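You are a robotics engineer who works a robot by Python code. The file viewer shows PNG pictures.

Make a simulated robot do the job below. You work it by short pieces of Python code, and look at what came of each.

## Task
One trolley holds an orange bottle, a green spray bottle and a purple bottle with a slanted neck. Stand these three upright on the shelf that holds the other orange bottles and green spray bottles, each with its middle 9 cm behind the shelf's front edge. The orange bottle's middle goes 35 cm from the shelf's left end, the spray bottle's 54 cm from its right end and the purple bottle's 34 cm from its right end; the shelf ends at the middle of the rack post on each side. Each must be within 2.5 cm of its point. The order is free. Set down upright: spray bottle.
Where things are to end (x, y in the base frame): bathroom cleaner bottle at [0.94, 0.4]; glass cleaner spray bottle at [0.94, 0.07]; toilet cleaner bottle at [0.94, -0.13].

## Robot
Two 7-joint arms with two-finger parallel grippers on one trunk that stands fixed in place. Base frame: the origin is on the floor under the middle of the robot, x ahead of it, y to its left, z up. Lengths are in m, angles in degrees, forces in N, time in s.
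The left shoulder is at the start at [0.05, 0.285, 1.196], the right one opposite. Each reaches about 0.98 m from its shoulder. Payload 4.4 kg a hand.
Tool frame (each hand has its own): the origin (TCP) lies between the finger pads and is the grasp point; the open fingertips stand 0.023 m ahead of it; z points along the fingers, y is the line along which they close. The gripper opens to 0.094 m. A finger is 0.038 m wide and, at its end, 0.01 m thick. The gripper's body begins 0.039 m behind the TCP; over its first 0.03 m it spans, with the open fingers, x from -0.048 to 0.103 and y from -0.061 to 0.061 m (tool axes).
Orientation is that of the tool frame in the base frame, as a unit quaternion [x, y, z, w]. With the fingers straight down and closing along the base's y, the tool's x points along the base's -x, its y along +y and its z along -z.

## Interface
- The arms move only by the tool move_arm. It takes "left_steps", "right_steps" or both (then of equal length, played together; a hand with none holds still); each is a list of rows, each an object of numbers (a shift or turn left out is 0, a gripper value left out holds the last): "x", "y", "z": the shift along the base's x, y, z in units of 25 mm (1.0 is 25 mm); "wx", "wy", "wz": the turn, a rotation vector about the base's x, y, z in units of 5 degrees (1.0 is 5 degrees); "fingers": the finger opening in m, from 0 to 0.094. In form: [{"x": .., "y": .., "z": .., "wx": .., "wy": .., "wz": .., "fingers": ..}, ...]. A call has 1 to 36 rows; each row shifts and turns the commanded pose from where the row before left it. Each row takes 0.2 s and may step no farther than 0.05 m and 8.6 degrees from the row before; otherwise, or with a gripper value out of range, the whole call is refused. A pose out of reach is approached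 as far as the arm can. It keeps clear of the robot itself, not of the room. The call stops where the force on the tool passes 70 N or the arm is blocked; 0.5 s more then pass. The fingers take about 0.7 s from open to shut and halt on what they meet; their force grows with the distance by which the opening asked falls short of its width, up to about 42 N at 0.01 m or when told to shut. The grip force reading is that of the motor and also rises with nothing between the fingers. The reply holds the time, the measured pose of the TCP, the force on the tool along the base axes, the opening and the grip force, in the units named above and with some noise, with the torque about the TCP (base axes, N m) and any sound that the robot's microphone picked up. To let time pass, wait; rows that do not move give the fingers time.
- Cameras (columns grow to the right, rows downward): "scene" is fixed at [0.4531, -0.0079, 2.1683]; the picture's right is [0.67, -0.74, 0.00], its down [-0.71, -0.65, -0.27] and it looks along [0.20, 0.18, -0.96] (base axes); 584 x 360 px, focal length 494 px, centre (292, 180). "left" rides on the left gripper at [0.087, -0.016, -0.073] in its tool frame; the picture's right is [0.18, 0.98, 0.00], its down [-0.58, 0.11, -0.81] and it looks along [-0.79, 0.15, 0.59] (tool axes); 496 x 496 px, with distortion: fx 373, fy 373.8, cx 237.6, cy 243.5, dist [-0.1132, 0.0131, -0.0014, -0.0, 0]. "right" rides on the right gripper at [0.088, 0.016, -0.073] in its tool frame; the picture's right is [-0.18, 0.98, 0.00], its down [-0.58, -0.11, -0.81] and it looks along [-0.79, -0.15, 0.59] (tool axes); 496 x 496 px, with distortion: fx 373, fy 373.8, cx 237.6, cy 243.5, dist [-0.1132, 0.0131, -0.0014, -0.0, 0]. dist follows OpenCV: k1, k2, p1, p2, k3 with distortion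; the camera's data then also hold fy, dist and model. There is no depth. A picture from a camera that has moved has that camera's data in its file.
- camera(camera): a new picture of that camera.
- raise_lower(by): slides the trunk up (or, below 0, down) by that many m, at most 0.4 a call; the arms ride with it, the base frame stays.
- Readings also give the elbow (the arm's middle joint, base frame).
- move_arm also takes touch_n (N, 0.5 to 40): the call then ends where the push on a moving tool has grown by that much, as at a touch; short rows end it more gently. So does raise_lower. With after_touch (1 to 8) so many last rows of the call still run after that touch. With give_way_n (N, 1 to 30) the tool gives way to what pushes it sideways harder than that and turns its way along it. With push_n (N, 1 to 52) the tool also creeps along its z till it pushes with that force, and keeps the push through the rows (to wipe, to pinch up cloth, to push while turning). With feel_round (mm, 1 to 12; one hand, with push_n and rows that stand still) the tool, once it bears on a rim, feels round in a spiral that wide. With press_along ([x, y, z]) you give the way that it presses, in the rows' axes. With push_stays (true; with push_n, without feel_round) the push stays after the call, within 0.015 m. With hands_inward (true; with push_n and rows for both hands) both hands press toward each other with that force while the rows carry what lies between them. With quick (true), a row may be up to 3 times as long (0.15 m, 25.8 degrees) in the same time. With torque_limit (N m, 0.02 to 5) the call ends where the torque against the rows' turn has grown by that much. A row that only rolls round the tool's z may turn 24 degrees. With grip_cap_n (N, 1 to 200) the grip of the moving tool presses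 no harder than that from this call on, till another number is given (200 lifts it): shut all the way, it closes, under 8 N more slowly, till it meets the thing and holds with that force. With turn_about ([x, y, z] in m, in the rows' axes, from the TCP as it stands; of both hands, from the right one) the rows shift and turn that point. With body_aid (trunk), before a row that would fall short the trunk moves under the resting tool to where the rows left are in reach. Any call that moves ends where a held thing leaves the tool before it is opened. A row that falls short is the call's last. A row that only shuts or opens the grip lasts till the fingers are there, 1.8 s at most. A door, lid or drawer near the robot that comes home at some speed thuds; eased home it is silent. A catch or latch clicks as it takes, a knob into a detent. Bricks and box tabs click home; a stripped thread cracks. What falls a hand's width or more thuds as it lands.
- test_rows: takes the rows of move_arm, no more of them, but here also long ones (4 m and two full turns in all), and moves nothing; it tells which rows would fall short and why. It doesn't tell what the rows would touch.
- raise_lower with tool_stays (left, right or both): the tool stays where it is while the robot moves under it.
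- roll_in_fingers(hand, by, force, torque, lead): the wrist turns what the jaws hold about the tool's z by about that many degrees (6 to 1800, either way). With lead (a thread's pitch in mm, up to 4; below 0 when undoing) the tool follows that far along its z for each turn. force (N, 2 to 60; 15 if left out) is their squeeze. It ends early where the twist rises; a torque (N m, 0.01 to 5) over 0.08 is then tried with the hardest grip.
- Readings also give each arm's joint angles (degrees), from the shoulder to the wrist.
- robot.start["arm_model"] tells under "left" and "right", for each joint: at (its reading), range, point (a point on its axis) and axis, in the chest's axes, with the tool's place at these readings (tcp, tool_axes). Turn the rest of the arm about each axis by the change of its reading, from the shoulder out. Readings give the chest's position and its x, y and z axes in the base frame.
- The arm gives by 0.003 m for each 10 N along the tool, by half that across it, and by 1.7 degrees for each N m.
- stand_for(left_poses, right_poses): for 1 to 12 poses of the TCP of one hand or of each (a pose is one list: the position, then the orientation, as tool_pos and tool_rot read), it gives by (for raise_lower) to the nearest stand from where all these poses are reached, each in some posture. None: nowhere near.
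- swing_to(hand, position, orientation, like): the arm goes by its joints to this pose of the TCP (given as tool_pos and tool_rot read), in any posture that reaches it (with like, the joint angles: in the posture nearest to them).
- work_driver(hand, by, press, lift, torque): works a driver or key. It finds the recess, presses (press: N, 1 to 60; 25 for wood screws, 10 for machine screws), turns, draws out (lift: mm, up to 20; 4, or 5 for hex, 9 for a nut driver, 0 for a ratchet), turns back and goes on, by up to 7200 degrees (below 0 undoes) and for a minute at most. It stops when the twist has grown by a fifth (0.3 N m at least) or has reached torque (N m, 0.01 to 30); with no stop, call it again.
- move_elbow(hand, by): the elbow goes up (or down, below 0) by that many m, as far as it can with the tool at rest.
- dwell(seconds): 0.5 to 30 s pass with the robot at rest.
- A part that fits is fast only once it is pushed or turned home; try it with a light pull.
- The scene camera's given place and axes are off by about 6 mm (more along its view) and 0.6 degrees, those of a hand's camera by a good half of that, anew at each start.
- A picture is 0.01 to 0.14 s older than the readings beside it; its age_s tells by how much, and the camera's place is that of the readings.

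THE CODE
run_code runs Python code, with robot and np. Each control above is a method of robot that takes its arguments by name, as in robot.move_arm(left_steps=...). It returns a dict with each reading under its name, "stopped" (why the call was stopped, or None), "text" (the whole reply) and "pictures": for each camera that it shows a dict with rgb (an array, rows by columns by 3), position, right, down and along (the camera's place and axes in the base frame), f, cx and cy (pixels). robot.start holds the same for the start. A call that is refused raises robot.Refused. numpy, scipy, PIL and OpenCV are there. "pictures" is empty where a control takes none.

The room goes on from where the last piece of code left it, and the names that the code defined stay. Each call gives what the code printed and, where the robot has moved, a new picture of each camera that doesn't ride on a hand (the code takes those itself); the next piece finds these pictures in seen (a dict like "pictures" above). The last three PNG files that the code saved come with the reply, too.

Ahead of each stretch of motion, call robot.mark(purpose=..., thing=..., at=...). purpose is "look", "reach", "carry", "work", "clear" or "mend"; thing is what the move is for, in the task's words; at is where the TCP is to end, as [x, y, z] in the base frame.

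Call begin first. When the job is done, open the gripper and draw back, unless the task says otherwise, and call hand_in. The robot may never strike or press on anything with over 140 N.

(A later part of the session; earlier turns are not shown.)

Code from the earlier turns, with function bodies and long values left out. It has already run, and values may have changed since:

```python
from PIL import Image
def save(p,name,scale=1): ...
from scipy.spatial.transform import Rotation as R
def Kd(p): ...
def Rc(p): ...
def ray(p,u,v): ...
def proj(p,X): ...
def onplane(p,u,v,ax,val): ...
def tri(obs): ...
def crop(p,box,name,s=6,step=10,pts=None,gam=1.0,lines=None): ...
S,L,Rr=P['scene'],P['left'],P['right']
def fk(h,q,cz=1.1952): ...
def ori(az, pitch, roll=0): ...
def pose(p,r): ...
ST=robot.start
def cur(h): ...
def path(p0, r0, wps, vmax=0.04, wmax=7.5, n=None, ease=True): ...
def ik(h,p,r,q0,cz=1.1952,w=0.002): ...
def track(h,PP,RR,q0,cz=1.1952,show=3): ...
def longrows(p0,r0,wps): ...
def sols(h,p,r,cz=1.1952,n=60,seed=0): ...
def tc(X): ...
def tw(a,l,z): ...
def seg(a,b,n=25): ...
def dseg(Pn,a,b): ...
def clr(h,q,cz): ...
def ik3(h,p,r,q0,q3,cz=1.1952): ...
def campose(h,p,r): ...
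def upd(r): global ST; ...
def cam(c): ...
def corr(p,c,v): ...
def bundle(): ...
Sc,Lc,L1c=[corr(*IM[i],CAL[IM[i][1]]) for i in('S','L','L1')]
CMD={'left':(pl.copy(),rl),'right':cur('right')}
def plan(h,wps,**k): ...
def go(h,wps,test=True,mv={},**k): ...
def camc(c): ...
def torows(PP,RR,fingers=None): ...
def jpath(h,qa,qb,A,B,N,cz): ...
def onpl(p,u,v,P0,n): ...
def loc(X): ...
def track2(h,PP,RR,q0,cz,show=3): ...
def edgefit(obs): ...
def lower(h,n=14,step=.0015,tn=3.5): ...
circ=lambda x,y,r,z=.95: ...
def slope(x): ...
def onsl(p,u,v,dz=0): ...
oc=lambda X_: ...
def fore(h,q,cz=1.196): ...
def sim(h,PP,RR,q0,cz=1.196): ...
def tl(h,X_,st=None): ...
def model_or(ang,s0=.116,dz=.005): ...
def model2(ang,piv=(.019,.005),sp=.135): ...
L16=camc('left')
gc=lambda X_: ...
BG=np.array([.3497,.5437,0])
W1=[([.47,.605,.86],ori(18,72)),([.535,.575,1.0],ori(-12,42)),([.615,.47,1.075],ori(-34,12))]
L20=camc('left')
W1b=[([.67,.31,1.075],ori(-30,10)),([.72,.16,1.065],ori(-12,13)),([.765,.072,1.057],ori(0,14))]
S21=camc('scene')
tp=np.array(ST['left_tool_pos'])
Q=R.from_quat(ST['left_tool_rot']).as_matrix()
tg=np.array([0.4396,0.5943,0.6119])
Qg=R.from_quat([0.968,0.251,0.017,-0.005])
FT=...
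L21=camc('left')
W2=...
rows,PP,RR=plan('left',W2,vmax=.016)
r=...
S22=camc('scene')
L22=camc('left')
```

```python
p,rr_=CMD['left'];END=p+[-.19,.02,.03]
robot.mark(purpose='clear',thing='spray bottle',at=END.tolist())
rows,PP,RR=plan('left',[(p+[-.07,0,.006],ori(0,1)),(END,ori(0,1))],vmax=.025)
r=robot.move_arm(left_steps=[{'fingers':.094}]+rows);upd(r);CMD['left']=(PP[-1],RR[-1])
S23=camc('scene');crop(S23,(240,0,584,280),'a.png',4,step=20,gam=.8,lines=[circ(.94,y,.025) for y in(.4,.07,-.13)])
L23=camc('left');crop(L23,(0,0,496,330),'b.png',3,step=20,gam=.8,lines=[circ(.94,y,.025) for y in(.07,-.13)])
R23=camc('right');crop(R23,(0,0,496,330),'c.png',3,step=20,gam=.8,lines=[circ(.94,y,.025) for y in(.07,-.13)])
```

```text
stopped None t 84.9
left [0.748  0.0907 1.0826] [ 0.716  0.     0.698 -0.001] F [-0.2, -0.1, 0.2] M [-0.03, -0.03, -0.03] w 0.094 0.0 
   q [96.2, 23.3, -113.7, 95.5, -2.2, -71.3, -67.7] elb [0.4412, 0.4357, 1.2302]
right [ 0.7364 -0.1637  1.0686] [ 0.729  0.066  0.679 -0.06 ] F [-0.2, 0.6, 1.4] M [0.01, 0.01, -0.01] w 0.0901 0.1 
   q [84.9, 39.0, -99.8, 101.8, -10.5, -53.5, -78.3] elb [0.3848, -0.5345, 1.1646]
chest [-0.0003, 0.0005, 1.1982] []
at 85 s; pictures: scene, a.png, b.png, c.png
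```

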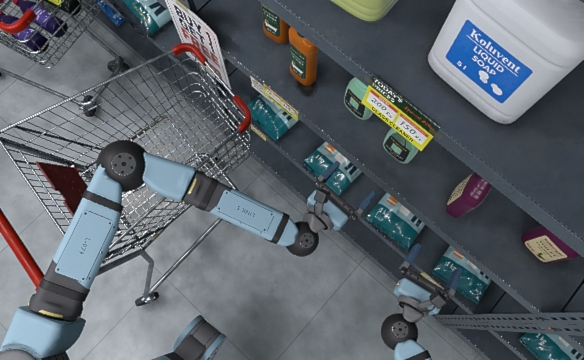

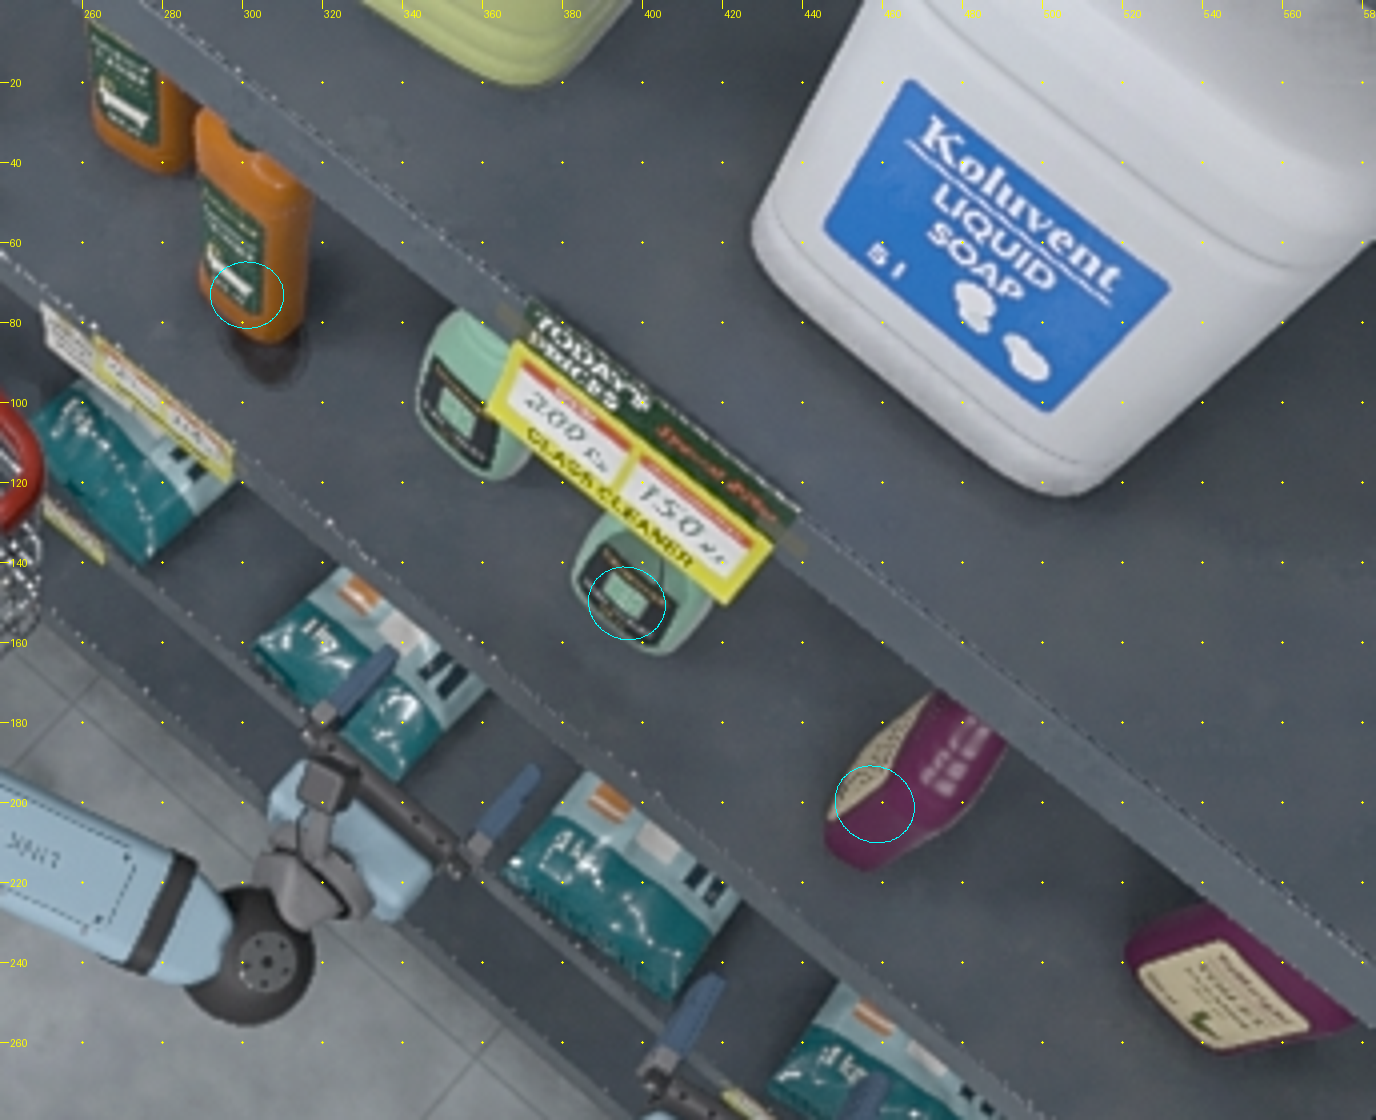

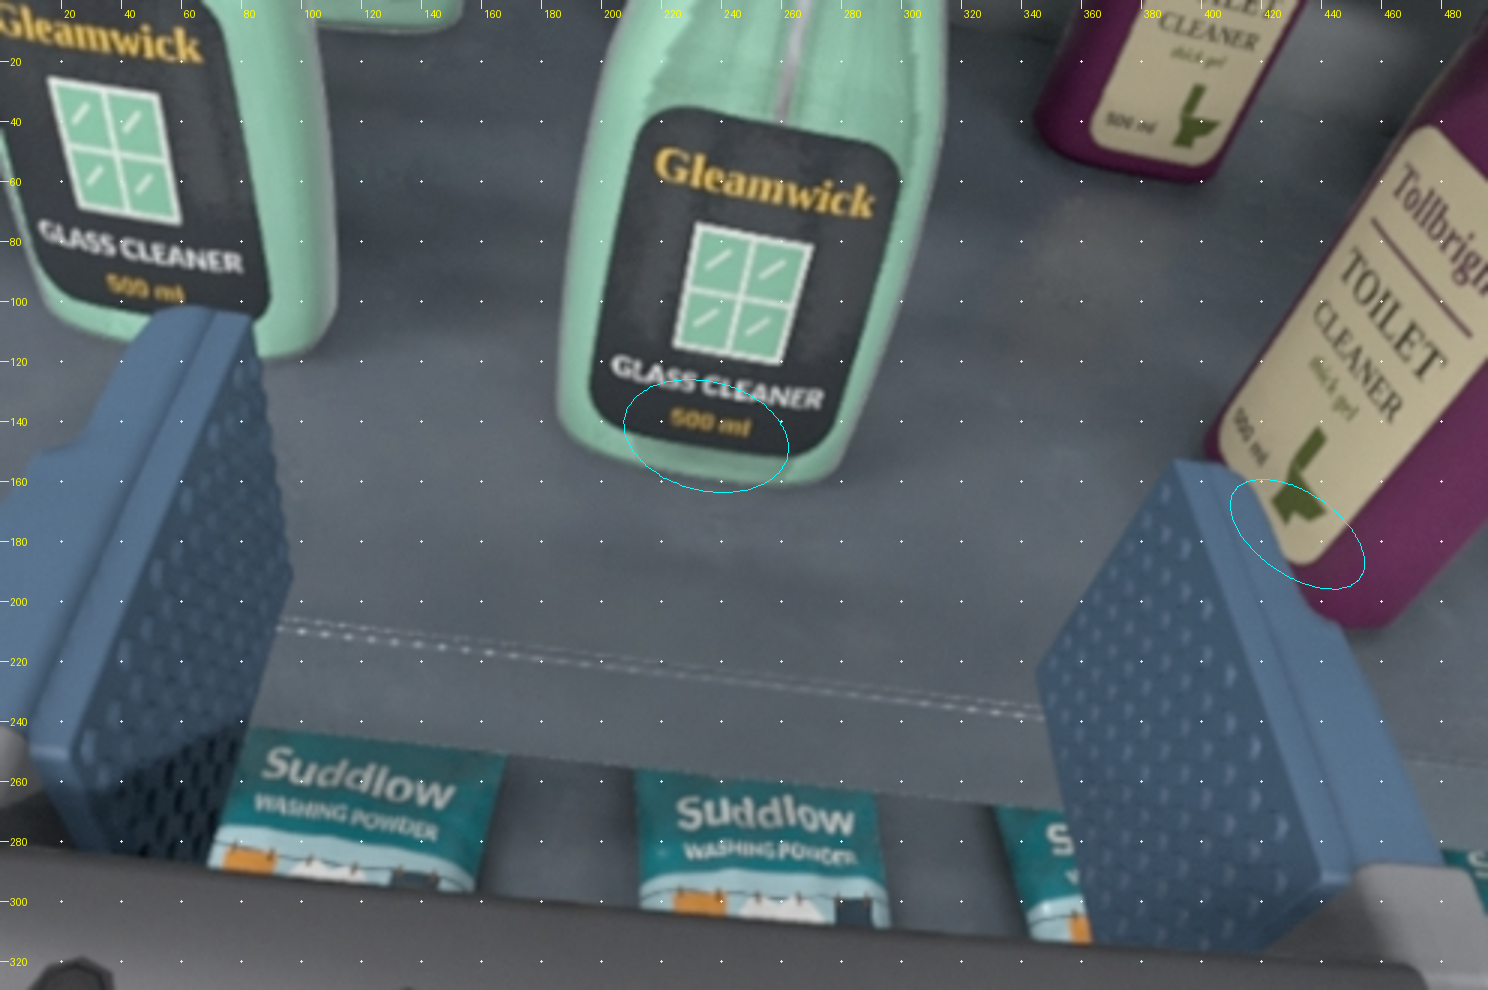

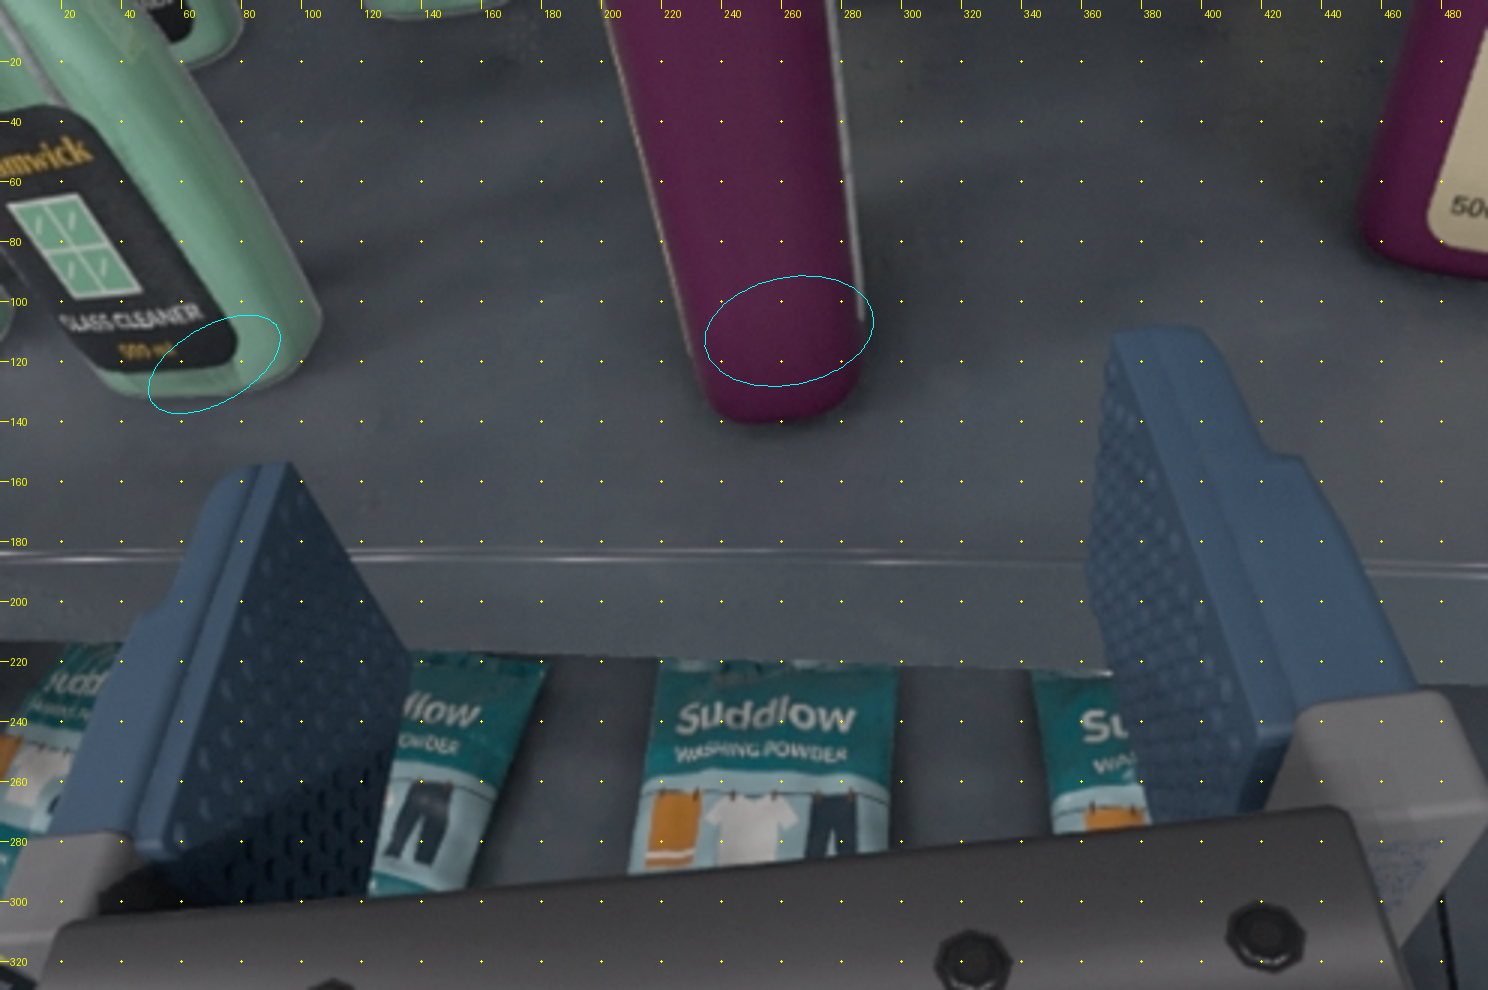

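```python
x,e=tri([(L23,245,99),(R23,24.5,82.5)]);print('spray label centre',x,e,'-> middle',x[0]+.025,x[1])
x,e=tri([(L16,272,15),(S23,296.5,68)]);print('orange label',x,e,'-> middle',x[0]+.024,x[1])
print('purple ends',onplane(L23,401,150,2,.955),onplane(L23,452,209,2,.952),onplane(R23,256,140,2,.952))
a=S['rgb'].astype(float);b=S23['rgb'].astype(float);b*=a.mean()/b.mean()
Image.fromarray(np.clip(np.abs(a-b)*3,0,255).astype(np.uint8)).resize((1168,720)).save('a.png')
```

```text
spray label centre [0.9205 0.0733 1.0104] [0.0008, 0.0008] -> middle 0.9455289097993594 0.07333224426972788
orange label [0.9168 0.3971 1.0158] [0.0003, 0.0003] -> middle 0.9408301119918093 0.3971287257171705
purple ends [ 0.9666 -0.0991  0.955 ] [ 0.8977 -0.1359  0.952 ] [ 0.8988 -0.1303  0.952 ]
at 85 s; pictures: a.png
```

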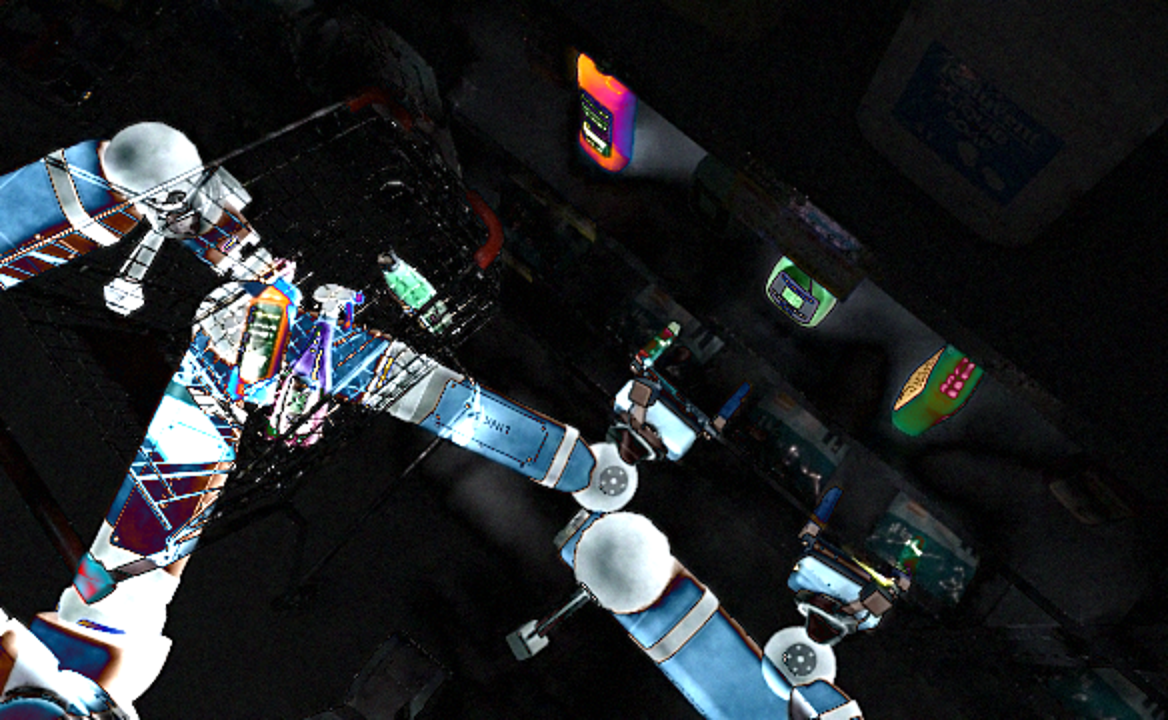

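Request:
hand_in()

```text
Handed in.
```

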